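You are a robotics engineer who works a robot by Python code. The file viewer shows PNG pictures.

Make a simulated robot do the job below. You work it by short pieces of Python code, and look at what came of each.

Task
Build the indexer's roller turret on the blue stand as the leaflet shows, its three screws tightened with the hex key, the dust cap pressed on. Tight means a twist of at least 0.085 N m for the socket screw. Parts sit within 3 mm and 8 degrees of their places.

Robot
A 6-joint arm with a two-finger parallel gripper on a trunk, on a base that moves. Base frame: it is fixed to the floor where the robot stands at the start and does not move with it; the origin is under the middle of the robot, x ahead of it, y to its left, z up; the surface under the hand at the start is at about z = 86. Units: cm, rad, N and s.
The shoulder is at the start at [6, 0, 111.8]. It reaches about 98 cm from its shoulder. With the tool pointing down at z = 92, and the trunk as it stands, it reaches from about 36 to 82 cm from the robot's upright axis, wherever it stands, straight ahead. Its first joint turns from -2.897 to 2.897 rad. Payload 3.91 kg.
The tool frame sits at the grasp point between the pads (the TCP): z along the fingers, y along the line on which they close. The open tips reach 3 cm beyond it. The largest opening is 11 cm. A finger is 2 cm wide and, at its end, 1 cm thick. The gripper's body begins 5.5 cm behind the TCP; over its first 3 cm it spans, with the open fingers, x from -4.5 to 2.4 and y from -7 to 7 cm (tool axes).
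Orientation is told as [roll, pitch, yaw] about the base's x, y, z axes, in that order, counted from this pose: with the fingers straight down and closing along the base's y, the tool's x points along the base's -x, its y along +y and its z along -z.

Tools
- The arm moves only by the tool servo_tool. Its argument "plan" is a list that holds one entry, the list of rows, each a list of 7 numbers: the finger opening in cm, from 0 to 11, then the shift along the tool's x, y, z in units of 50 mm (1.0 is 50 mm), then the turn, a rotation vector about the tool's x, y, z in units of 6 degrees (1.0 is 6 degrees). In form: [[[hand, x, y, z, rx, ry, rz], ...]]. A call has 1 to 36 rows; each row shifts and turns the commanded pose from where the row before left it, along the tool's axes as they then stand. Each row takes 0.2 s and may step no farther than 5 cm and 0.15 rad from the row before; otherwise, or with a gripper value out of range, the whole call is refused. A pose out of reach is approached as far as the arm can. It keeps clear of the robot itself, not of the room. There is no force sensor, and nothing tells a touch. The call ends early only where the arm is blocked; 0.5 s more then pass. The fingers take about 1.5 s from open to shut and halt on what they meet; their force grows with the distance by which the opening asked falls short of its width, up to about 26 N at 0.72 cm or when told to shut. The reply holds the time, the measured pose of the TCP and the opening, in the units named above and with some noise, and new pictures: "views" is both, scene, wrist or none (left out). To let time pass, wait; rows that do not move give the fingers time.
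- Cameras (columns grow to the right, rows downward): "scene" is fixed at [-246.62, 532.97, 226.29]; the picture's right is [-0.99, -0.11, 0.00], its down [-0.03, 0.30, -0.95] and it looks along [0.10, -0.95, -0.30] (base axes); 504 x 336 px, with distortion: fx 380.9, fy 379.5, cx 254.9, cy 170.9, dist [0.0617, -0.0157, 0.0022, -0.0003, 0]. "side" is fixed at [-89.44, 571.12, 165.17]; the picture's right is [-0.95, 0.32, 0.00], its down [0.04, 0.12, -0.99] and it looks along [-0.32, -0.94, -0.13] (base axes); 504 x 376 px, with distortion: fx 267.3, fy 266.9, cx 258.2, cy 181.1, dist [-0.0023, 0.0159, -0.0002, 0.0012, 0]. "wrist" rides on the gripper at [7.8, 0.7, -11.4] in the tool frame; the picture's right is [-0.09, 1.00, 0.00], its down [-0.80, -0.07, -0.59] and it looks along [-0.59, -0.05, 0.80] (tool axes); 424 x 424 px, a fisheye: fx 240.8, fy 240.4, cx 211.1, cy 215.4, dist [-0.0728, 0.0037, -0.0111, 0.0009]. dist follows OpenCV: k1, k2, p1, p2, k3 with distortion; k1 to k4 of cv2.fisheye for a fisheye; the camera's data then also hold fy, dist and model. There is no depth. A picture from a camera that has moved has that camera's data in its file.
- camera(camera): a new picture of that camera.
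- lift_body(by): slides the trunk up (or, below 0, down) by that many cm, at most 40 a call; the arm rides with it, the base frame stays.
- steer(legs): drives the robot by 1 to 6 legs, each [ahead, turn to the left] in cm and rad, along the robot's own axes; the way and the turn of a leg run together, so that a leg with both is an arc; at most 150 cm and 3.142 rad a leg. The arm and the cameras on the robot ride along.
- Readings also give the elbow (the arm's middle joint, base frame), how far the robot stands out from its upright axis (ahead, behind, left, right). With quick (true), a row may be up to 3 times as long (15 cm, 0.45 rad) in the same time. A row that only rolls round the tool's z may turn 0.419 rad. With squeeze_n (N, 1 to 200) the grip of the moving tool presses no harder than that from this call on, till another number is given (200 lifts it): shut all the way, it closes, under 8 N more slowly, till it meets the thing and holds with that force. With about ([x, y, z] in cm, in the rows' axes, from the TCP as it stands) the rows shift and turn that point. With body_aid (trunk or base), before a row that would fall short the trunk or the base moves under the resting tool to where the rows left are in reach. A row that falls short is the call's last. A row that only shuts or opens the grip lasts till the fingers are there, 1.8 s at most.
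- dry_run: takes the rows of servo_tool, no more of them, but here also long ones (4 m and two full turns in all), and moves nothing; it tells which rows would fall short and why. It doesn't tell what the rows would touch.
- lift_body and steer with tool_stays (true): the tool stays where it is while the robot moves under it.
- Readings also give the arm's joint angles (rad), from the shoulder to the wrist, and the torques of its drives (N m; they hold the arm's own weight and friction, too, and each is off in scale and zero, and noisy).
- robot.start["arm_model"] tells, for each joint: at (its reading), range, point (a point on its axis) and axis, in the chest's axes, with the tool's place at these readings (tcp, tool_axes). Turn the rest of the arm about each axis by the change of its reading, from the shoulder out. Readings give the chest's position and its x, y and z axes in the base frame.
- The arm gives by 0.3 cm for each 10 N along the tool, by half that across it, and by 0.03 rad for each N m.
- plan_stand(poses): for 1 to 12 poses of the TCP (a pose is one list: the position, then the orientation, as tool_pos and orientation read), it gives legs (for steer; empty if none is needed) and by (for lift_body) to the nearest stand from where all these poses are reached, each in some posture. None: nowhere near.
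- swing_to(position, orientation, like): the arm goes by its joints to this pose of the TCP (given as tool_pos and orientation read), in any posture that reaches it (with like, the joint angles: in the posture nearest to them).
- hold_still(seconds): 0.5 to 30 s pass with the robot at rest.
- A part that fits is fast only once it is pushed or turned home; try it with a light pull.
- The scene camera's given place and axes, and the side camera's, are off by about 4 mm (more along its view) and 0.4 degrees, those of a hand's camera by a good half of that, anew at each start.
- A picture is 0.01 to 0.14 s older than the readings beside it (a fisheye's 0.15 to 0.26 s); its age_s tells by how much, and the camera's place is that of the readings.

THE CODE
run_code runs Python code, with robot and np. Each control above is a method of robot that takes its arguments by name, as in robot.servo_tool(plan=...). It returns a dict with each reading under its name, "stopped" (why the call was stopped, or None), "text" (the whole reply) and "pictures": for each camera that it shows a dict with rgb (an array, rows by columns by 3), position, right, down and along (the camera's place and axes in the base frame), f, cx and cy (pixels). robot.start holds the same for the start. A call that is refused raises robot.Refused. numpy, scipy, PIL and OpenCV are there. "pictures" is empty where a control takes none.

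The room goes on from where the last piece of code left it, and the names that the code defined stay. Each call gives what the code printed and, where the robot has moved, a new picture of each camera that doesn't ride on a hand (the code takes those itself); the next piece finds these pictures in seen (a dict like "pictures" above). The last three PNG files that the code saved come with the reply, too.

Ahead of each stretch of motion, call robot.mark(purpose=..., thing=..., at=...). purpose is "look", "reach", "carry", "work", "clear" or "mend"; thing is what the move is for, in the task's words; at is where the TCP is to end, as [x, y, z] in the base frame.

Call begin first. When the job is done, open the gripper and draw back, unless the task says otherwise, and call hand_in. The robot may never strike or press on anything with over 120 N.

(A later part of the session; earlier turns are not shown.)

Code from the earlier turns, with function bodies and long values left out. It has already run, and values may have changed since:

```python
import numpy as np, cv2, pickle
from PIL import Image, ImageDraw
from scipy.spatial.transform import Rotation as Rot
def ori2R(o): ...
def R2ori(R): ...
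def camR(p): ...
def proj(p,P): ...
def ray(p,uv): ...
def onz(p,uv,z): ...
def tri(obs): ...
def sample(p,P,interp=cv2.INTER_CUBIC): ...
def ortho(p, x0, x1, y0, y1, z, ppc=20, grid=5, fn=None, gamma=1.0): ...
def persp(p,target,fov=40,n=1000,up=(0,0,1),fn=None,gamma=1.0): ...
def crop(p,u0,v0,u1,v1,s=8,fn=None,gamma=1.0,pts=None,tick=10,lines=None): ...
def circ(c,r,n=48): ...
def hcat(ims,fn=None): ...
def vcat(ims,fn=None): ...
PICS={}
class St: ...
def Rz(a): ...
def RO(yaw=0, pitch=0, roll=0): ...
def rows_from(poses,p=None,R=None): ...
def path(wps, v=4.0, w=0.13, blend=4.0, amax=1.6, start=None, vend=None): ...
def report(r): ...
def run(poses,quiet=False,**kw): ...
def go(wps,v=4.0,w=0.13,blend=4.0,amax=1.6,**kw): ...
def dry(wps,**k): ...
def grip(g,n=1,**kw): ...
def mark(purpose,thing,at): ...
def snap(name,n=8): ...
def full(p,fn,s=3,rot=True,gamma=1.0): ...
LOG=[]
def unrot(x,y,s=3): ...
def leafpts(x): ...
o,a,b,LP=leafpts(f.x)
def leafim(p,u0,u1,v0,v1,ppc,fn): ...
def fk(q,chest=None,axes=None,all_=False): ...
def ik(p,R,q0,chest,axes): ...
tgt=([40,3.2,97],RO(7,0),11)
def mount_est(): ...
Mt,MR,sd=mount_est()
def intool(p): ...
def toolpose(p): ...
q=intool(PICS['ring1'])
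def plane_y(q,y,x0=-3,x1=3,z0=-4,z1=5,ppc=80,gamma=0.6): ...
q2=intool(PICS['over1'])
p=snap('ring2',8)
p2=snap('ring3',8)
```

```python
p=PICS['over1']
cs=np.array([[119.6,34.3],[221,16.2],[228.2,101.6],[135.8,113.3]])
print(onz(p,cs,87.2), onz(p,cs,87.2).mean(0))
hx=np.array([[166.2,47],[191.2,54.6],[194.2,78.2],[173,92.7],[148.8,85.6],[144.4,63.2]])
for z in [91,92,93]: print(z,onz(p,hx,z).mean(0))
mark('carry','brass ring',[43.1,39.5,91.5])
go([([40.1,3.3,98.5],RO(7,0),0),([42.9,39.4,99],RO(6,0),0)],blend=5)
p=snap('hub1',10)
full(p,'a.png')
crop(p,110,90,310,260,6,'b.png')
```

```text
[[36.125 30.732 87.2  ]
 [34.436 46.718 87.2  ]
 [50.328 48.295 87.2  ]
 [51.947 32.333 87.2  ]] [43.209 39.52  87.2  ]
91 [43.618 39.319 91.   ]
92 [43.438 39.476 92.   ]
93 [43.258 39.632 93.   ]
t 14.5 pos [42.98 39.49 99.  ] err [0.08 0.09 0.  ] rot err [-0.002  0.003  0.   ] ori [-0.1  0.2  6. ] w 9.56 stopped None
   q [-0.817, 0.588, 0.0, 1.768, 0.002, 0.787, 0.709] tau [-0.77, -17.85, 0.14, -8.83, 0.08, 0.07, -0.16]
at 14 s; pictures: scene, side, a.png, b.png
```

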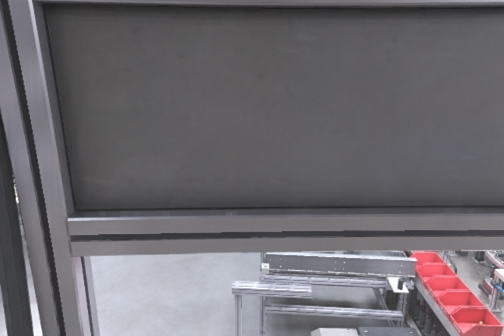

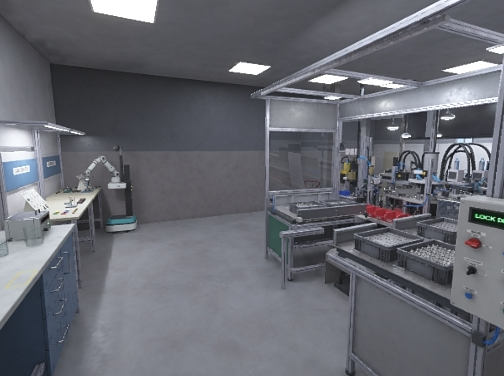

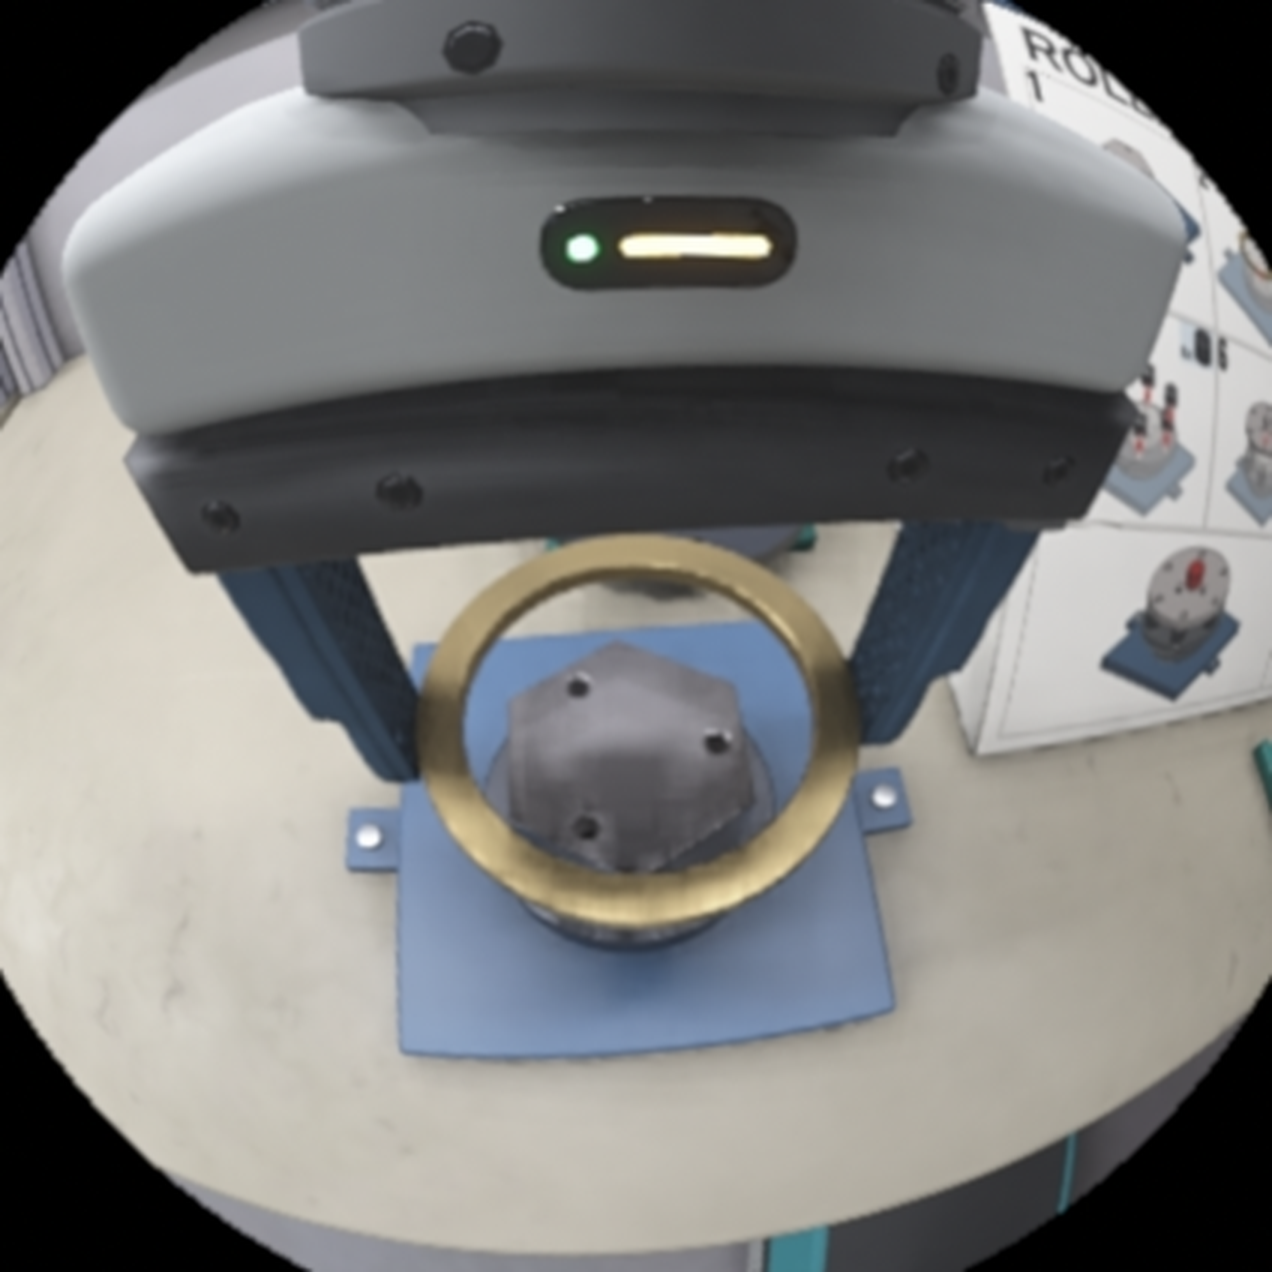

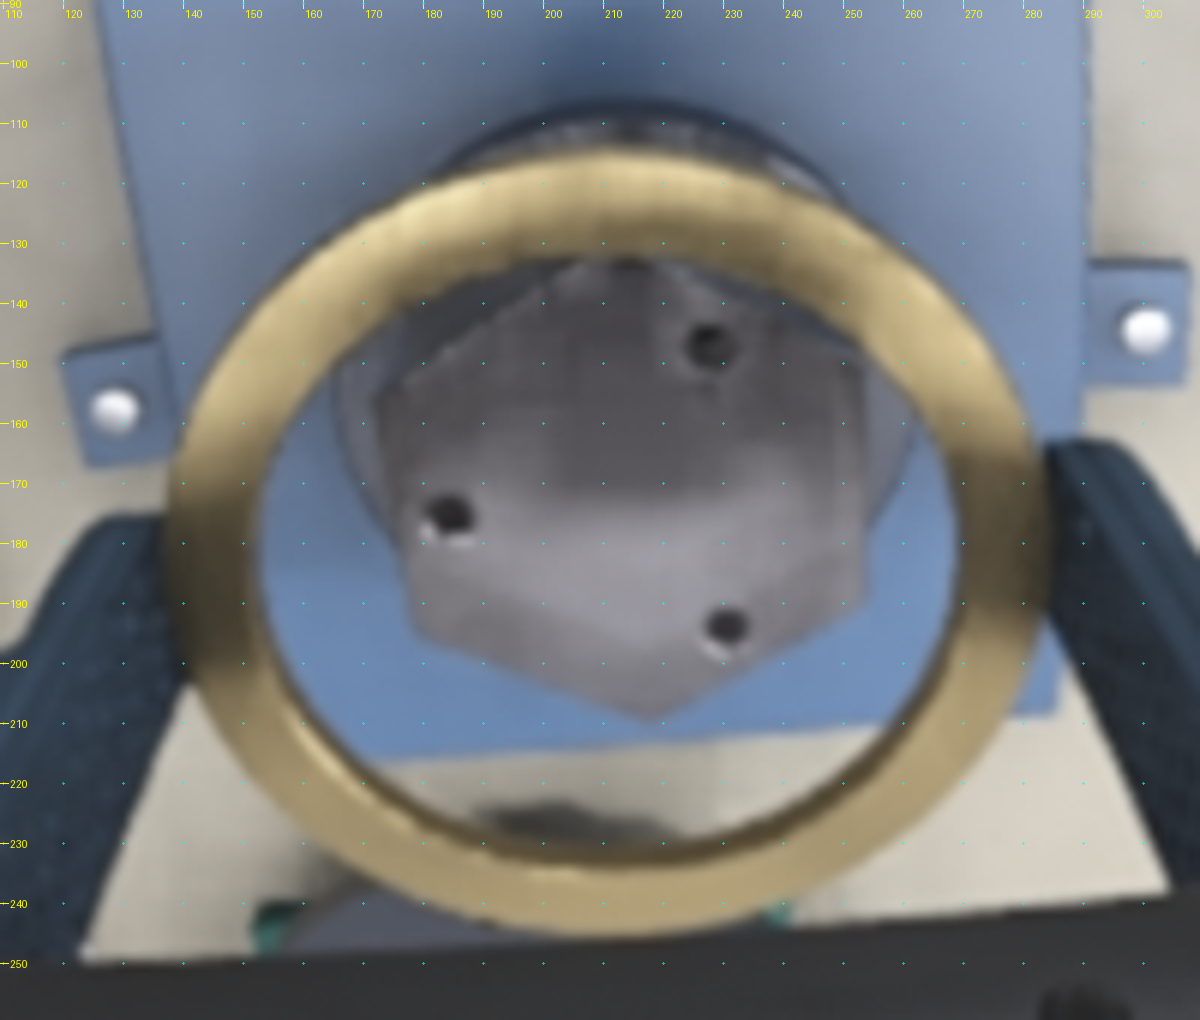

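```python
lib4=r'''
from scipy.optimize import least_squares
from scipy.ndimage import map_coordinates, gaussian_filter1d
def prof(p,uv,nrm,k,step=0.2,tw=1.0):
    s=np.arange(-k-1,k+1.001,step); tg=np.stack([-nrm[:,1],nrm[:,0]],-1)
    img=p.get('fimg')
    if img is None: img=p['rgb'].astype(float)
    out=0
    for o_ in (-tw,0,tw):
        X=uv[:,None,:]+s[None,:,None]*nrm[:,None,:]+o_*tg[:,None,:]
        out=out+np.stack([map_coordinates(img[...,c],[X[...,1],X[...,0]],order=3,mode='nearest') for c in range(3)],-1)
    return s,out/3
def edges(p,P,Pn,k=2.5,pol=0,wts=None,tw=0.7,thr=1.5):
    # P points on the curve, Pn: points a bit along the curve; returns 2D edge points, normals, strength
    uv=proj(p,P); t=proj(p,Pn)-uv; t/=np.linalg.norm(t,axis=1)[:,None]; n=np.stack([t[:,1],-t[:,0]],-1)
    s,I=prof(p,uv,n,k,tw=tw)
    G=gaussian_filter1d(I,2.5,axis=1,order=1)/0.2
    if wts is not None: g=G@np.array(wts,float); g=np.abs(g) if pol==0 else g*pol
    elif pol==0: g=np.linalg.norm(G,axis=2)/1.73
    else: g=G.mean(2)*pol
    m=(np.abs(s)<=k); g2=np.where(m[None],g,-1e9); i=g2.argmax(1); r=np.arange(len(i))
    a,b,c=g[r,i-1],g[r,i],g[r,i+1]; d=np.clip(0.5*(a-c)/(a-2*b+c-1e-9),-1,1)
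    off=s[i]+d*0.2; ok=(b>=a)&(b>=c)&(b>thr)
    return uv+off[:,None]*n,n,ok,b
def fit(model,x0,ks=(3,2,1.5),prior=None,verbose=True,fs=0.3):
    # model(x)-> list of (pic,P,Pn,opts)
    x=np.array(x0,float)
    for k in ks:
        E=[edges(p,P,Pn,k=k,**o) for p,P,Pn,o in model(x)]
        def res(x):
            r=[(((proj(p,P)-e)*n).sum(1))[ok] for (p,P,Pn,o),(e,n,ok,b) in zip(model(x),E)]
            if prior is not None: r.append(np.atleast_1d(prior(x)))
            return np.concatenate(r)
        s=least_squares(res,x,loss='cauchy',f_scale=fs); x=s.x
    if verbose:
        try: sd=np.sqrt(np.diag(np.linalg.inv(s.jac.T@s.jac)))*0.3
        except Exception: sd=None
        print('fit',x,'med|r|',round(float(np.median(np.abs(s.fun))),3),'n',len(s.fun),'sd',sd)
    fit.E=E
    return x
def arc(c,r,a0=0,a1=360,n=60,R=None):
    t=np.radians(a0+(a1-a0)*(np.arange(n)+.5)/n)
    f=lambda t:np.stack([np.cos(t),np.sin(t),0*t],-1)*r
    A,B=f(t),f(t+0.01)
    if R is not None: A=A@R.T; B=B@R.T
    return np.array(c,float)+A,np.array(c,float)+B
def seg(a,b,n=12,t0=0.12,t1=0.88):
    a=np.array(a,float); b=np.array(b,float); t=np.linspace(t0,t1,n)[:,None]
    return a+(b-a)*t,a+(b-a)*(t+0.01)
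def hexv(c,rc,ang,R=None):
    t=np.radians(ang+60*np.arange(7)); A=rc*np.stack([np.cos(t),np.sin(t),0*t],-1)
    if R is not None: A=A@R.T
    return np.array(c,float)+A
def showfit(model,x,pic,box,s=6,fn=None,gamma=1.0):
    pts=np.concatenate([P for p,P,Pn,o in model(x) if p is pic])
    return crop(pic,*box,s=s,pts=pts,fn=fn,gamma=gamma)
def box_at(p,P,h=30,w=None):
    u,v=proj(p,np.array(P,float)).round().astype(int); w=w or h
    return max(u-w,0),max(v-h,0),min(u+w,424),min(v+h,424)
'''
open('lib4.py','w').write(lib4); exec(lib4)
pa,pb=PICS['over1'],PICS['hub1']
for a_,b_ in [((151.6,73.1),(184.3,175.5)),((175.7,55.2),(228,147.3)),((179.6,81.6),(230.6,194)),((120.4,75.2),(128.5,158)),((232.8,57.8),(300.6,144.5)),((173,92.7),(218,209.8)),((148.8,85.6),(178.5,195))]:
    print(tri([(pa,a_),(pb,b_)]))
def m_hex(x):
    V=hexv(x[:3],x[3],x[4]); out=[]
    for i in range(6): out.append((pa,*seg(V[i],V[i+1]),{}))
    for i in [0,1,4,5]: out.append((pb,*seg(V[i],V[i+1]),{}))
    return out
xh=fit(m_hex,[43.3,39.6,92.5,3.75,6])
tp,tR=toolpose(pb); print(tp,np.degrees(R2ori(tR)))
def m_ring(x):
    R=Rot.from_rotvec([x[4],x[5],0]).as_matrix()
    return [(pb,*arc(x[:3],4.8,-50,50,30,R),{}),(pb,*arc(x[:3],x[3],90,270,50,R),{}),(pb,*arc(x[:3],x[3],-70,70,40,R),{}),(pb,*arc(np.array(x[:3])-R[:,2]*x[6],4.8,130,230,30,R),{}),(pb,*arc(np.array(x[:3])-R[:,2]*x[6],x[3],-50,50,30,R),{})]
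xr=fit(m_ring,[43.0,39.4,97.1,3.85,0,0,0.4],ks=(2.5,1.5,1))
hcat([showfit(m_hex,xh,pb,(150,110,280,230),5),showfit(m_hex,xh,pa,(135,35,210,105),8)],'a.png')
showfit(m_ring,xr,pb,(120,100,300,260),6,'b.png')
```

```text
(array([43.29 , 37.388, 94.292]), [[-0.4, 0.19], [0.71, -0.31]])
(array([41.   , 40.599, 94.06 ]), [[-0.8, 0.63], [1.47, -1.15]])
(array([45.028, 41.005, 93.925]), [[-0.71, 0.44], [1.21, -0.74]])
(array([43.778, 31.193, 89.339]), [[0.22, -0.04], [-0.35, 0.05]])
(array([42.259, 48.541, 87.997]), [[-0.65, 0.82], [1.02, -1.28]])
(array([46.695, 40.043, 93.794]), [[-0.57, 0.31], [0.94, -0.49]])
(array([45.228, 36.799, 93.947]), [[-0.32, 0.13], [0.54, -0.2]])
fit [43.288 39.508 92.591  3.745  5.744] med|r| 0.189 n 105 sd [0.016 0.008 0.05  0.01  0.403]
[43.089 39.309 98.846] [-0.155  0.113  5.972]
fit [42.937 39.327 96.967  3.817  0.01  -0.025  0.018] med|r| 0.276 n 171 sd [0.011 0.007 0.032 0.008 0.004 0.006 0.014]
at 14 s; pictures: a.png, b.png
```

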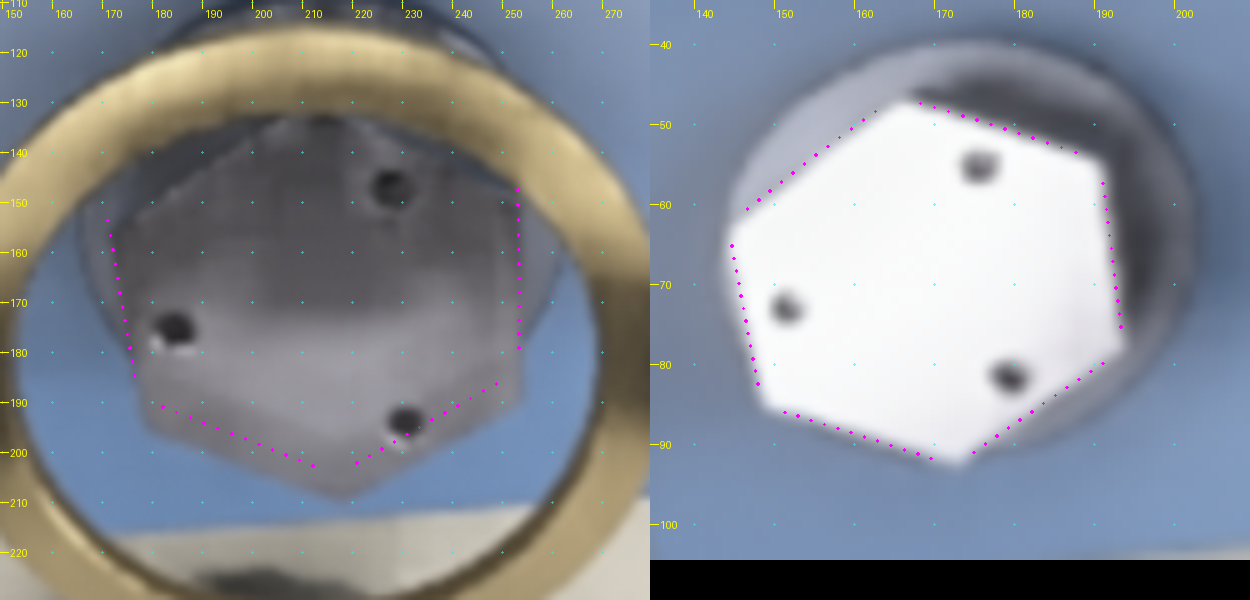

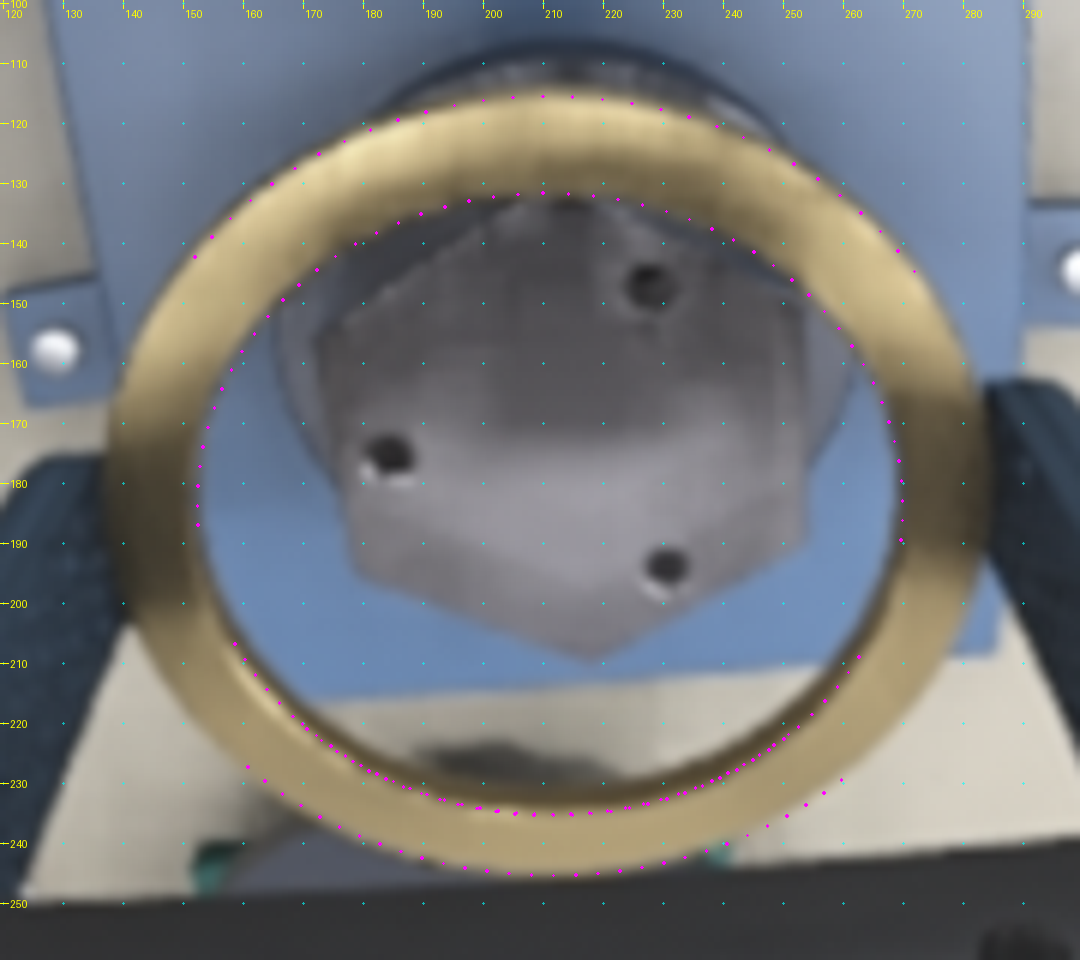

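```python
for n,L in zip(['leaf1','over1','ring1','ring2','ring3','hub1'],LOG):
    p=PICS[n]; a_,b_=fk(L['q'],L['chest'],L['axes']); tp,tR=toolpose(p)
    rv=lambda R:1000*Rot.from_matrix(R@L['cR'].T).as_rotvec()
    print(n,'meas',L['mp']-L['cp'],'fk',a_-L['cp'],'cam',tp-L['cp'],'| rot meas',rv(L['mR']).round(1),'fk',rv(b_).round(1),'cam',rv(tR).round(1))
for i in range(3):
    r=robot.camera(camera='wrist'); q=r['pictures']['wrist']; print(q['position'],q['along'].tolist(),q['right'].tolist(),q['age_s'])
```

```text
leaf1 meas [ 0.3  -0.09  0.08] fk [0.006 0.059 0.168] cam [ 0.179 -0.057  0.171] | rot meas [ 2.4  1.  -3.1] fk [ 2.4  3.9 -1.8] cam [ 2.8  3.1 -0.8]
over1 meas [ 0.05  0.09 -0.02] fk [-0.087  0.24   0.127] cam [ 0.052  0.    -0.02 ] | rot meas [-2.1  1.3 -3.1] fk [-1.2  2.9 -2.8] cam [-2.2  1.3 -5. ]
ring1 meas [0.11 0.05 0.12] fk [-0.142  0.217  0.123] cam [ 0.133  0.072 -0.015] | rot meas [1.7 2.2 1.8] fk [1.6 4.5 0.4] cam [1.6 1.8 1.3]
ring2 meas [ 0.12  0.17 -0.05] fk [-0.062  0.197  0.127] cam [ 0.223 -0.037  0.042] | rot meas [1.7 2.2 1.8] fk [0.8 2.7 4.1] cam [ 2.7  1.  -0.3]
ring3 meas [ 0.13  0.15 -0.07] fk [-0.085  0.119  0.097] cam [ 0.235 -0.059  0.023] | rot meas [1.7 2.2 1.8] fk [0.8 3.6 2.1] cam [ 2.6  0.9 -0.3]
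hub1 meas [0.08 0.09 0.  ] fk [0.006 0.186 0.071] cam [ 0.189 -0.091 -0.154] | rot meas [-2.3  2.8  0.3] fk [-0.3  2.   2. ] cam [-2.9  1.7 -0.5]
[ 35.24  39.24 110.29] [0.5914, 0.0078, -0.8063] [-0.0169, 0.9999, -0.0028] 0.201
[ 35.24  39.24 110.29] [0.5914, 0.0078, -0.8063] [-0.0169, 0.9999, -0.0028] 0.201
[ 35.24  39.24 110.29] [0.5914, 0.0078, -0.8063] [-0.0169, 0.9999, -0.0028] 0.201
at 14 s; pictures: none, as the robot has not moved
```

```python
lib5=r'''
def withpose(p,pos,Rc):
    q=dict(p); q['position']=np.array(pos,float); q['right'],q['down'],q['along']=Rc; return q
def prior_tool(p):
    tp,tR=toolpose(p)
    if 'cp' in p and not p.get('contact'): ts=[p['cp'],p['cp'],p['mp'],tp]; Rs=[p['cR'],p['mR'],tR]
    else: ts=[p['mp'],tp]; Rs=[p['mR'],tR]
    return np.mean(ts,0),Rot.from_matrix(np.array(Rs)).mean().as_matrix()
def posed(p,d=None,m=None):
    # picture with the pose: prior tool pose + correction d (base axes), mount + correction m
    if 'pt' not in p: p['pt'],p['pR']=prior_tool(p)
    d=np.zeros(6) if d is None else d; m=MC if m is None else m
    t=p['pt']+d[:3]; R=Rot.from_rotvec(d[3:6]).as_matrix()@p['pR']
    Mr=MR@Rot.from_rotvec(m[3:6]).as_matrix().T
    q=withpose(p,t+R@(Mt+m[:3]),Mr@R.T); q['tp']=t; q['tR']=R
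    if len(m)>6: q['f']=p['f']*(1+m[6]); q['fy']=p['fy']*(1+m[6])
    return q
def gray(a): return a.astype(np.float32).mean(2)
def matchplane(pics,o_,a_,b_,U,V,ppc,half,masks,minstd=4,sr=10,minncc=0.9,ref=None):
    # returns tracks: list of dict name->uv ; plane point= o+u a+v b
    tracks=[]
    for u,v in zip(U,V):
        X=o_+u*a_+v*b_; g=np.arange(-half-sr,half+sr+1)/ppc; uu,vv=np.meshgrid(g,g); Pn=X+uu[...,None]*a_+vv[...,None]*b_
        pt={}
        for n,p in pics.items():
            uv=proj(p,Pn[sr:-sr:4,sr:-sr:4]).reshape(-1,2)
            if uv.min()<2 or uv.max()>421: continue
            if not masks[n][uv[:,1].round().astype(int),uv[:,0].round().astype(int)].all(): continue
            J=np.stack([proj(p,X+a_*0.1)-proj(p,X),proj(p,X+b_*0.1)-proj(p,X)])*10; sv=np.linalg.svd(J)[1]
            if sv[1]<2.2: continue
            pt[n]=(gray(sample(p,Pn)),sv[1])
        if len(pt)<2: continue
        rn=max(pt,key=lambda n:pt[n][1]); T=cv2.GaussianBlur(pt[rn][0],(0,0),1.5)[sr:-sr,sr:-sr]
        gx=cv2.Sobel(T,cv2.CV_32F,1,0); gy=cv2.Sobel(T,cv2.CV_32F,0,1); ev=np.linalg.eigvalsh([[np.sum(gx*gx),np.sum(gx*gy)],[np.sum(gx*gy),np.sum(gy*gy)]])
        if T.std()<minstd or ev[0]<0.25*ev[1]: continue
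        tr={rn:proj(pics[rn],X)}
        for n in pt:
            if n==rn: continue
            c=cv2.matchTemplate(cv2.GaussianBlur(pt[n][0],(0,0),1.0),T,cv2.TM_CCOEFF_NORMED); j,i=np.unravel_index(c.argmax(),c.shape)
            if c.max()<minncc or min(i,j)<1 or max(i,j)>2*sr-1: continue
            w=c[j-1:j+2,i-1:i+2].astype(float); gg=np.array([w[1,2]-w[1,0],w[2,1]-w[0,1]])/2
            H=np.array([[w[1,2]-2*w[1,1]+w[1,0],(w[2,2]-w[2,0]-w[0,2]+w[0,0])/4],[0,w[2,1]-2*w[1,1]+w[0,1]]]); H[1,0]=H[0,1]
            dd=-np.linalg.solve(H,gg)
            if np.abs(dd).max()>1.2: continue
            tr[n]=proj(pics[n],X+(i-sr+dd[0])/ppc*a_+(j-sr+dd[1])/ppc*b_)
        if len(tr)>1: tracks.append((u,v,tr))
    return tracks
'''
open('lib5.py','w').write(lib5); exec(lib5)
MC=np.zeros(7)
# mask of the hand
hm=np.ones((424,424),np.uint8)
poly=np.array([unrot(*q) for q in [(300,0),(290,80),(50,240),(110,440),(130,560),(180,600),(270,730),(350,800),(440,800),(440,690),(370,565),(895,535),(835,670),(850,760),(920,760),(1010,680),(1090,545),(1150,450),(1205,230),(990,80),(990,0)]]).astype(np.int32)
cv2.fillPoly(hm,[poly],0); yy,xx=np.mgrid[:424,:424]; hm[np.hypot(xx-211,yy-215)>236]=0; HM=hm.astype(bool)
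names=['s0','leaf1','over1','ring1','ring2','hub1']
pics={n:posed(PICS[n]) for n in names}
masks={n:HM.copy() for n in names}
masks['hub1'][110:250,132:290]=False
U,V=np.meshgrid(np.arange(1.5,41.5,1.3),np.arange(1.2,29.5,1.3))
TL=matchplane(pics,o,a,b,U.ravel(),V.ravel(),12,14,masks,minstd=8,sr=10)
print(len(TL),{n:sum(n in t[2] for t in TL) for n in names})
```

```text
150 {'s0': 138, 'leaf1': 146, 'over1': 5, 'ring1': 4, 'ring2': 6, 'hub1': 6}
at 14 s; pictures: none, as the robot has not moved
```

```python
U,V=np.meshgrid(np.arange(31,66,1.5),np.arange(-22,75,1.5))
keep=[]
for u,v in zip(U.ravel(),V.ravel()):
    edge=32.2-0.105*v
    if u<edge+2.3: continue
    if v<29.5 and u>47.6-0.07*v-1.8: continue
    if -5<v<11 and u<48: continue
    if -21<v<-4 : continue
    if 26<v<53 and u<72: continue
    keep.append((u,v))
keep=np.array(keep)
TT=matchplane(pics,np.array([0,0,86.4]),np.array([1.,0,0]),np.array([0,1.,0]),keep[:,0],keep[:,1],12,18,masks,minstd=0.8,sr=10,minncc=0.8)
print(len(TT),{n:sum(n in t[2] for t in TT) for n in names})
def sq(c,h,ang):
    t=np.radians(ang+45+90*np.arange(5)); return np.array(c)+h*np.sqrt(2)*np.stack([np.cos(t),np.sin(t),0*t],-1)
# corners: 0 far-left,1 near-left,2 near-right,3 far-right
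def vis(p,P,Pn,mask):
    uv=proj(p,P); ok=(uv.min(1)>3)&(uv.max(1)<420); iu=np.clip(uv.round().astype(int),0,423); ok&=mask[iu[:,1],iu[:,0]]; return ok
showim=[]
for n in ['s0','leaf1','ring1','ring2']:
    p=pics[n]; V_=sq([43.2,39.5,87.2],8,6); pts=np.concatenate([seg(V_[i],V_[i+1],20,0,1)[0] for i in range(4)])
    uv=proj(p,pts); uv=uv[(uv.max(1)<424)&(uv.min(1)>0)]; c=uv.mean(0).astype(int)
    showim.append(crop(p,354,max(c[1]-70,0),424,c[1]+70,5,pts=pts,gamma=0.7))
hcat(showim,'a.png')
```

```text
147 {'s0': 29, 'leaf1': 6, 'over1': 122, 'ring1': 34, 'ring2': 25, 'hub1': 114}
at 14 s; pictures: a.png
```

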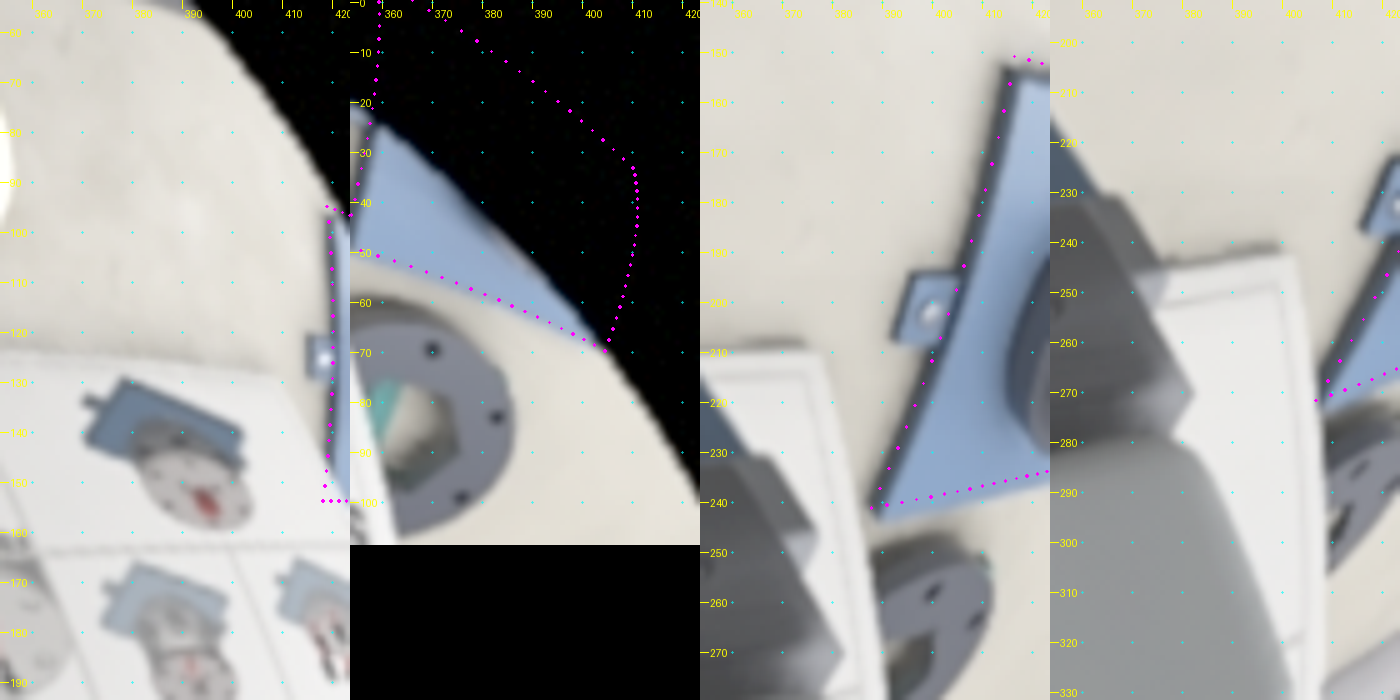

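```python
def track_arrays(T):
    d={}
    for u,v,tr in T:
        ks=list(tr); rn=ks[0]
        for n in ks[1:]: d.setdefault((rn,n),[]).append(np.r_[tr[rn],tr[n]])
    return {k:np.array(v) for k,v in d.items()}
AL,AT=track_arrays(TL),track_arrays(TT)
def plane_res(A,P,o_,n_):
    r=[]
    for (rn,n),a_ in A.items():
        d=ray(P[rn],a_[:,:2]); t=((o_-P[rn]['position'])@n_)/(d@n_); X=P[rn]['position']+d*t[:,None]
        r.append((proj(P[n],X)-a_[:,2:]).ravel())
    return np.concatenate(r)
ln=np.cross(a,b)
# x: mount7, table z, leaflet(3), stand cx,cy,yaw,h,zs, zh,rc, rh ; poses
def unpack(x):
    return {n:posed(PICS[n],x[19+6*i:25+6*i],x[:7]) for i,n in enumerate(names)}
manual={'bR':{'over1':(120.4,75.2),'hub1':(128.5,158),'ring1':unrot(72,664),'s0':(418.4,124.8)}}
holes_obs={'over1':[(151.6,73.1),(179.6,81.6),(175.7,55.2)],'hub1':[(184.3,176),(230.4,194.6),(228,147.3)]}
def m_all(x):
    P=unpack(x); cx,cy,yaw,h,zs,zh,rc,rh=x[11:19]; V_=sq([cx,cy,zs],h,yaw); H=hexv([cx,cy,zh],rc,yaw); out=[]
    o_=dict(wts=(-1,0,1))
    for i in range(4): out.append((P['over1'],*seg(V_[i],V_[i+1],12,.05,.4),o_)); out.append((P['over1'],*seg(V_[i],V_[i+1],12,.6,.95),o_))
    out+= [(P['hub1'],*seg(V_[1],V_[2],20,.05,.95),o_),(P['hub1'],*seg(V_[0],V_[1],10,.62,.95),o_),(P['hub1'],*seg(V_[2],V_[3],10,.05,.38),o_),(P['hub1'],*seg(V_[3],V_[0],14,.25,.75),o_)]
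    out+= [(P['ring1'],*seg(V_[3],V_[0],10,.05,.4),o_),(P['leaf1'],*seg(V_[3],V_[0],14,.05,.7),o_),(P['ring1'],*seg(V_[2],V_[3],14,.05,.95),{})]
    for i in range(6): out.append((P['over1'],*seg(H[i],H[i+1]),{}))
    for i in [0,5]: out.append((P['hub1'],*seg(H[i],H[i+1]),o_))
    for i in [1,4]: out.append((P['hub1'],*seg(H[i],H[i+1]),{}))
    return out
def pri(x):
    P=unpack(x); cx,cy,yaw,h,zs,zh,rc,rh=x[11:19]
    n_=Rot.from_rotvec(x[8]*a+x[9]*b).apply(ln)
    r=[0.7*plane_res(AL,P,o+ln*x[10],n_),0.4*plane_res(AT,P,np.array([0,0,x[7]]),np.array([0,0,1.]))]
    t=np.radians(yaw+np.array([-90,30,150])); Hh=np.array([cx,cy,zh-0.05])+rh*np.stack([np.cos(t),np.sin(t),0*t],-1)
    for n,ob in holes_obs.items(): r.append((proj(P[n],Hh)-np.array(ob)).ravel()*0.7)
    r.append(0.3*x[:7]/np.array([.25,.25,.25,.004,.004,.004,.003]))
    r.append(0.3*(x[19:].reshape(-1,6)/np.array([.08,.08,.08,.002,.002,.002])).ravel())
    return np.concatenate(r)
x0=np.r_[np.zeros(7),86.4,0,0,0,43.2,39.55,5.8,7.95,87.4,93.5,3.6,2.4,np.zeros(6*len(names))]
s=least_squares(pri,x0,loss='soft_l1',f_scale=0.4); x0=s.x; print(x0[:19]); print(x0[19:].reshape(-1,6))
xa=fit(m_all,x0,ks=(3,2,1.5),prior=pri,verbose=False,fs=0.5)
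print('mount',xa[:7],'table',xa[7],'stand',xa[11:19]); print(xa[19:].reshape(-1,6))
P=unpack(xa); n_=Rot.from_rotvec(xa[8]*a+xa[9]*b).apply(ln)
print(np.median(np.abs(plane_res(AL,P,o+ln*xa[10],n_))),np.median(np.abs(plane_res(AT,P,np.array([0,0,xa[7]]),np.array([0,0,1.])))))
for n in names:
    if 'cp' in PICS[n]: print(n,P[n]['tp']-PICS[n]['cp'],1000*Rot.from_matrix(P[n]['tR']@PICS[n]['cR'].T).as_rotvec())
M=m_all(xa)
pts=np.concatenate([m[1] for m in M if np.allclose(m[0]['position'],P['hub1']['position'])])
crop(P['hub1'],110,60,310,230,6,'a.png',pts=pts)
```

```text
[-0.599  0.02   0.091  0.001 -0.002 -0.002 -0.001 86.502  0.     0.005  0.018 44.055 39.733  6.24  10.268 86.854 93.245  0.476  2.414]
[[ 0.02   0.029 -0.023 -0.    -0.     0.001]
 [-0.022 -0.028  0.046 -0.     0.001 -0.   ]
 [ 0.109  0.036  0.025  0.001 -0.002 -0.001]
 [-0.021 -0.012 -0.124  0.001 -0.     0.   ]
 [-0.001  0.005  0.134 -0.001 -0.002 -0.   ]
 [-0.06  -0.029 -0.053 -0.001  0.004  0.   ]]
mount [-0.686  0.022  0.07  -0.    -0.004 -0.003 -0.001] table 86.52112332777577 stand [   44.181    39.842     4.029    10.735    86.983    93.179 20570.929     2.433]
[[ 0.019  0.037 -0.034 -0.001  0.001  0.001]
 [-0.014 -0.032  0.021 -0.001  0.001 -0.   ]
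 [ 0.104  0.005  0.052  0.005 -0.002 -0.001]
 [-0.025 -0.036 -0.086  0.002 -0.001  0.001]
 [ 0.001  0.016  0.142 -0.001 -0.001 -0.001]
 [-0.053  0.009 -0.044 -0.     0.006  0.   ]]
0.05906866420767187 0.27183413901968834
leaf1 [ 0.106 -0.068  0.084] [ 1.014  2.594 -1.336]
over1 [0.13  0.028 0.042] [ 3.286 -1.423 -3.406]
ring1 [ 0.035 -0.006 -0.06 ] [3.034 0.14  1.619]
ring2 [0.087 0.049 0.14 ] [ 0.031  0.045 -0.012]
hub1 [ 0.014  0.009 -0.082] [-1.816  7.068 -0.012]
at 14 s; pictures: a.png
```

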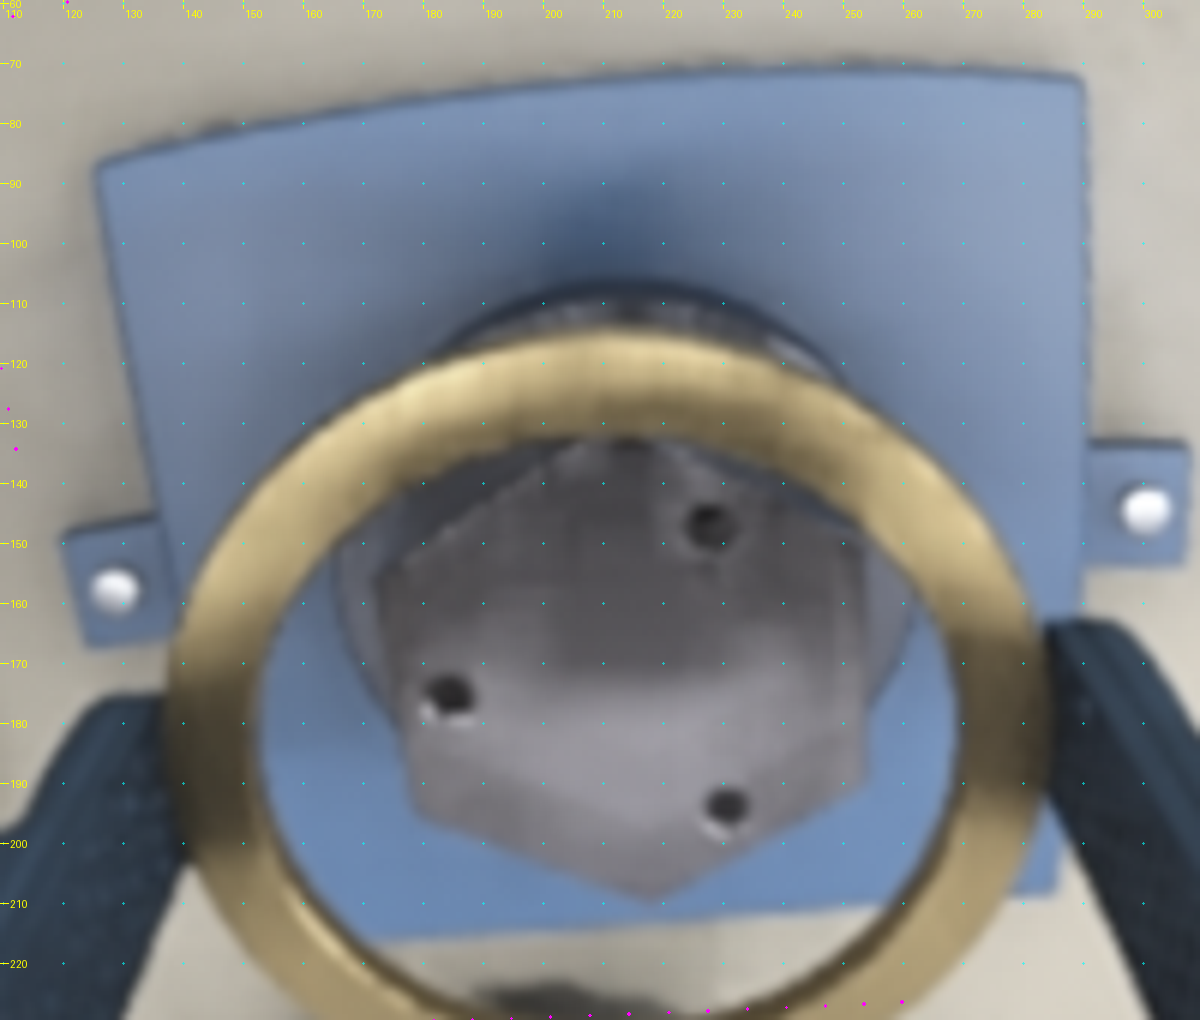

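```python
def toolcam(p,m=None):
    m=MC if m is None else m
    q=withpose(p,Mt+m[:3],MR@Rot.from_rotvec(m[3:6]).as_matrix().T); q['f']=p['f']*(1+m[6]); q['fy']=p['fy']*(1+m[6]); return q
def m_fing(x):
    # x: dx,dy of mount, tip z, half width fixed
    m=np.zeros(7); m[:2]=x[:2]; out=[]
    for n,w in [('over1',11),('leaf1',11),('ring1',11)]:
        q=toolcam(PICS[n],m)
        for s_ in (-1,1):
            out.append((q,*seg([-1,s_*w/2,-2],[-1,s_*w/2,x[2]],12),{})); out.append((q,*seg([-1,s_*w/2,x[2]],[1,s_*w/2,x[2]],8,.2,.8),{}))
    return out
xf=fit(m_fing,[-0.7,0,2.2])
def pri2(x):
    r=pri(np.r_[x]); return np.r_[r,(x[14]-7.9)*0.3,(x[17]-3.6)*0.3,(x[15]-x[7]-0.8)*1,0.3*(x[0]-xf[0])/0.06,0.3*(x[1]-xf[1])/0.04]
import types
def pri(x):
    P=unpack(x); cx,cy,yaw,h,zs,zh,rc,rh=x[11:19]
    n_=Rot.from_rotvec(x[8]*a+x[9]*b).apply(ln)
    r=[0.7*plane_res(AL,P,o+ln*x[10],n_),0.4*plane_res(AT,P,np.array([0,0,x[7]]),np.array([0,0,1.]))]
    t=np.radians(yaw+np.array([-90,30,150])); Hh=np.array([cx,cy,zh-0.05])+rh*np.stack([np.cos(t),np.sin(t),0*t],-1)
    for n,ob in holes_obs.items(): r.append((proj(P[n],Hh)-np.array(ob)).ravel()*0.7)
    r.append(0.3*x[:7]/np.array([1,1,1,.004,.004,.004,.003]))
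    r.append(0.3*(x[19:].reshape(-1,6)/np.array([.08,.08,.08,.002,.002,.002])).ravel())
    return np.concatenate(r)
x0[14]=7.9; x0[17]=3.6
s=least_squares(pri2,x0,loss='soft_l1',f_scale=0.4); x1=s.x; print(x1[:19])
xa=fit(m_all,x1,ks=(3,2,1.5),prior=pri2,verbose=True,fs=0.5)
P=unpack(xa)
for n in names:
    if 'cp' in PICS[n]: print(n,P[n]['tp']-PICS[n]['cp'],1000*Rot.from_matrix(P[n]['tR']@PICS[n]['cR'].T).as_rotvec())
M=m_all(xa)
pts=np.concatenate([m[1] for m in M if np.allclose(m[0]['position'],P['hub1']['position'])])
crop(P['hub1'],110,60,310,230,6,'a.png',pts=pts)
```

```text
fit [-0.691 -0.043  2.234] med|r| 0.082 n 118 sd [0.005 0.003 0.011]
[-0.695 -0.042  0.135  0.001 -0.002 -0.002 -0.001 86.475  0.     0.005 -0.081 44.159 39.685  6.237  7.9   87.275 93.217  3.6    2.414]
fit [-0.698 -0.042  0.24  -0.    -0.    -0.001 -0.002 86.387 -0.001  0.005 -0.092 44.156 39.723  6.227  7.954 87.425 92.968  3.687  2.42   0.044  0.026 -0.005
 -0.    -0.     0.    -0.02  -0.052  0.02  -0.     0.001 -0.002  0.075  0.015  0.01   0.002 -0.007  0.001 -0.014  0.002 -0.048  0.002  0.001  0.    -0.022
  0.007  0.219 -0.001 -0.001 -0.    -0.047 -0.005 -0.048 -0.001  0.001  0.001] med|r| 0.065 n 1042 sd [0.057 0.04  0.174 0.001 0.002 0.002 0.001 0.188 0.003 0.002 0.141 0.095 0.073 0.126 0.019 0.188 0.184 0.012 0.022 0.069 0.065 0.059 0.001 0.002 0.001 0.079
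 0.053 0.055 0.001 0.002 0.001 0.077 0.061 0.06  0.002 0.002 0.001 0.05  0.048 0.062 0.002 0.002 0.001 0.05  0.049 0.07  0.002 0.002 0.001 0.067 0.054 0.052
 0.001 0.002 0.001]
leaf1 [ 0.1   -0.088  0.083] [ 1.466  2.031 -2.895]
over1 [0.101 0.038 0.   ] [ 0.937 -5.987 -2.195]
ring1 [ 0.047  0.033 -0.022] [2.719 2.125 1.276]
ring2 [0.063 0.041 0.217] [0.896 0.569 0.223]
hub1 [ 0.02  -0.005 -0.086] [-3.101  2.626  0.671]
at 14 s; pictures: a.png
```

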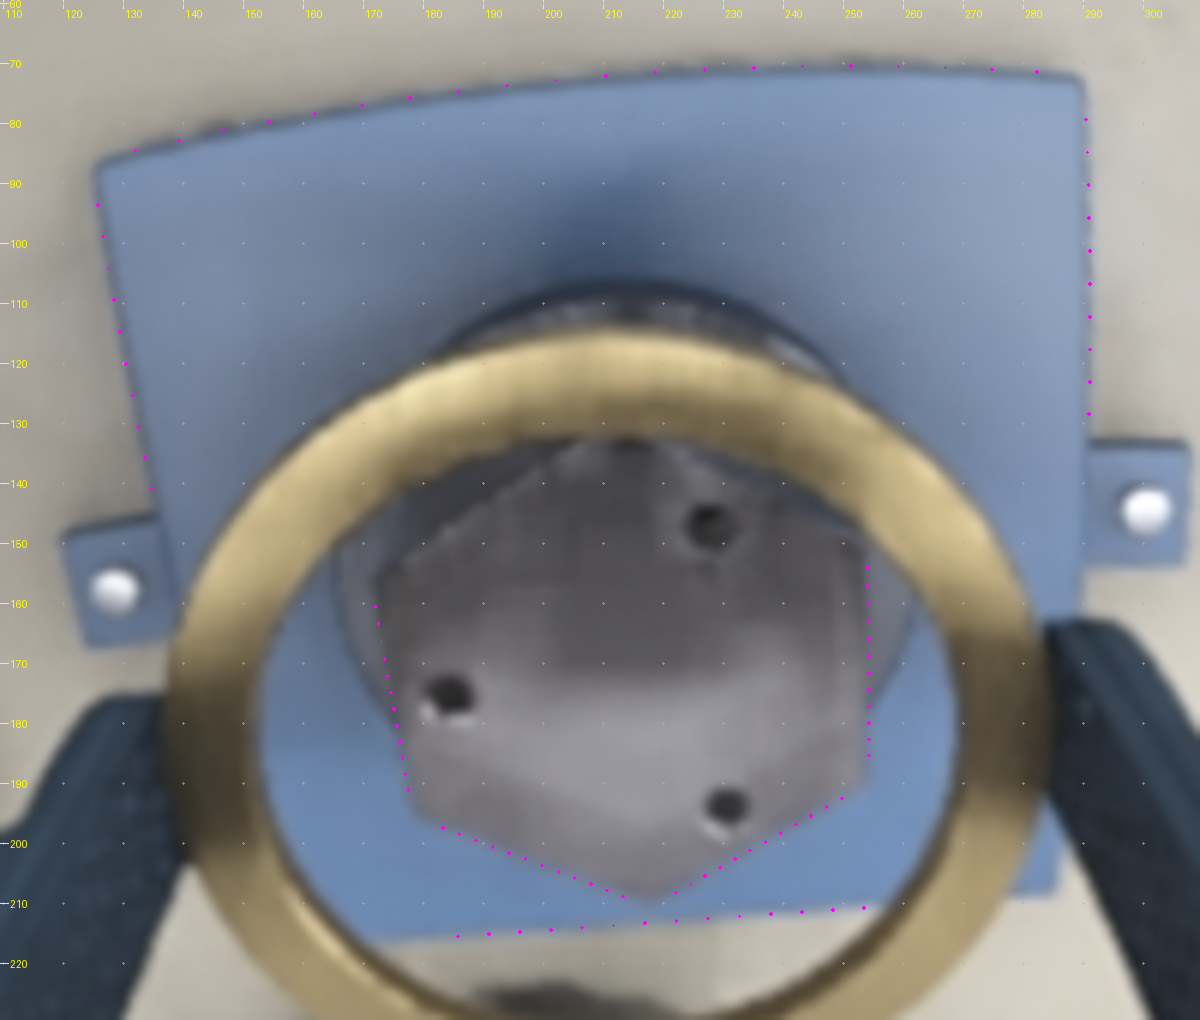

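```python
MC=xa[:7].copy(); PP=unpack(xa)
ST=dict(c=xa[11:13].copy(),yaw=xa[13],h=xa[14],zs=xa[15],zh=xa[16],rc=xa[17],rh=xa[18]); ZT=xa[7]
def ringcurves(p,c,ro,ri,th,R,full=True):
    c=np.array(c); bo=c-R[:,2]*th
    return [(p,*arc(c,ro,-55,55,30,R),{}),(p,*arc(c,ri,100,260,50,R),{}),(p,*arc(c,ri,-45,45,20,R),dict(pol=0)),(p,*arc(bo,ro,135,225,30,R),{}),(p,*arc(bo,ri,-50,50,30,R),{})]
def m_r0(x):
    I=np.eye(3); out=[]
    for n in ['ring1','ring2']: out+=ringcurves(PP[n],x[:3],x[3],x[4],x[5],I)
    out+=[(PP['s0'],*arc(x[:3],x[3],30,150,30),{}),(PP['s0'],*arc(x[:3],x[4],210,330,30),{})]
    return out
x_r0=fit(m_r0,[40.8,3.1,87.8,4.8,3.82,0.5],ks=(2,1.2,1))
pb=PP['hub1']
def m_r1(x):
    R=Rot.from_rotvec([x[3],x[4],0]).as_matrix(); return ringcurves(pb,x[:3],x_r0[3],x_r0[4],x_r0[5],R)
x_r1=fit(m_r1,[43.6,39.4,96.8,0,0],ks=(2.5,1.2,1))
print('ring in tool',pb['tR'].T@(x_r1[:3]-pb['tp']), pb['tp'])
hcat([showfit(m_r0,x_r0,PP['ring2'],(120,100,300,260),4),showfit(m_r1,x_r1,pb,(120,100,300,260),4)],'a.png')
```

```text
fit [40.595  3.082 88.033  4.758  3.791  0.508] med|r| 0.248 n 341 sd [0.01  0.005 0.021 0.009 0.005 0.017]
fit [43.457 39.441 96.904 -0.008 -0.014] med|r| 0.273 n 133 sd [0.01  0.009 0.034 0.004 0.007]
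ring in tool [-0.545 -0.004  2.008] [42.92  39.395 98.914]
at 14 s; pictures: a.png
```

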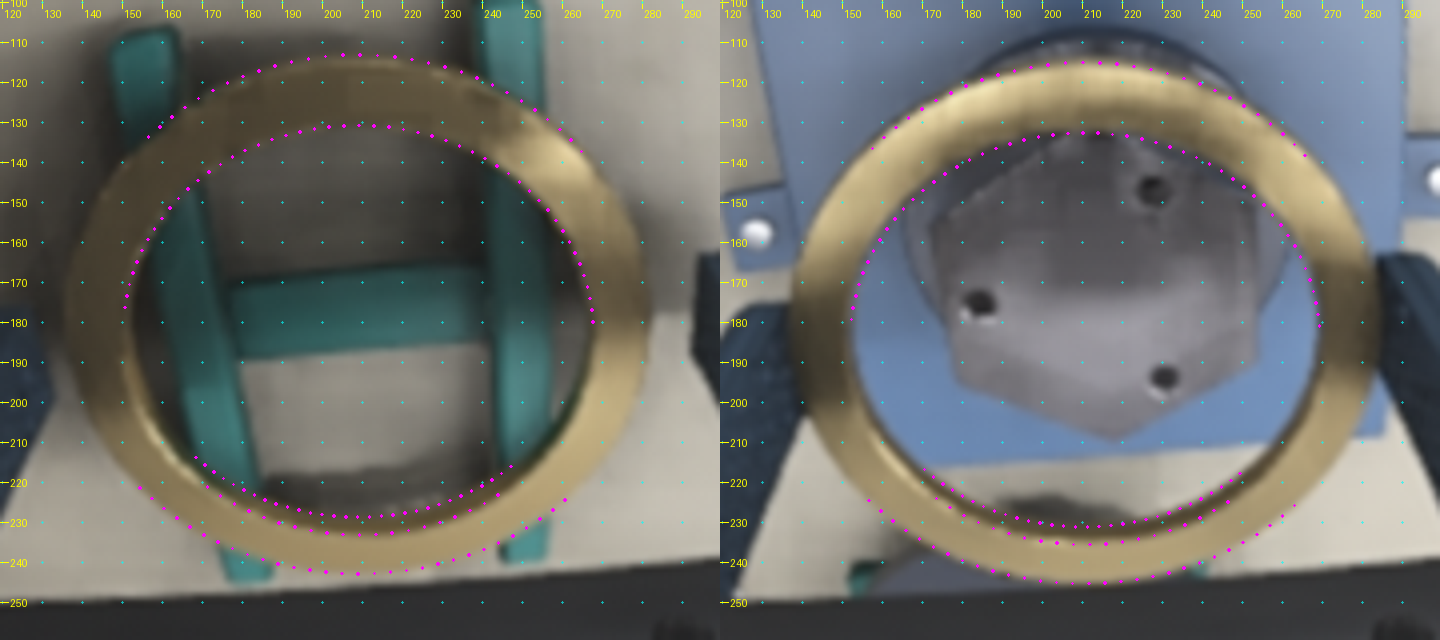

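```python
go([([43.62,39.68,95.8],RO(6,0),0)],v=2,amax=0.8)
p=snap('hub2',10); q=posed(p)
H=hexv([*ST['c'],ST['zh']],ST['rc'],ST['yaw'])
crop(q,120,100,300,260,7,'a.png',pts=np.concatenate([seg(H[i],H[i+1],6,0,1)[0] for i in range(6)]))
```

```text
t 15.6 pos [43.62 39.77 95.71] err [ 0.    0.09 -0.09] rot err [-0.002  0.003  0.   ] ori [-0.1  0.2  6. ] w 9.56 stopped None
   q [-0.812, 0.653, 0.0, 1.758, 0.002, 0.737, 0.703] tau [-0.81, -18.93, 0.45, -8.13, 0.1, 0.06, -0.07]
at 16 s; pictures: scene, side, a.png
```

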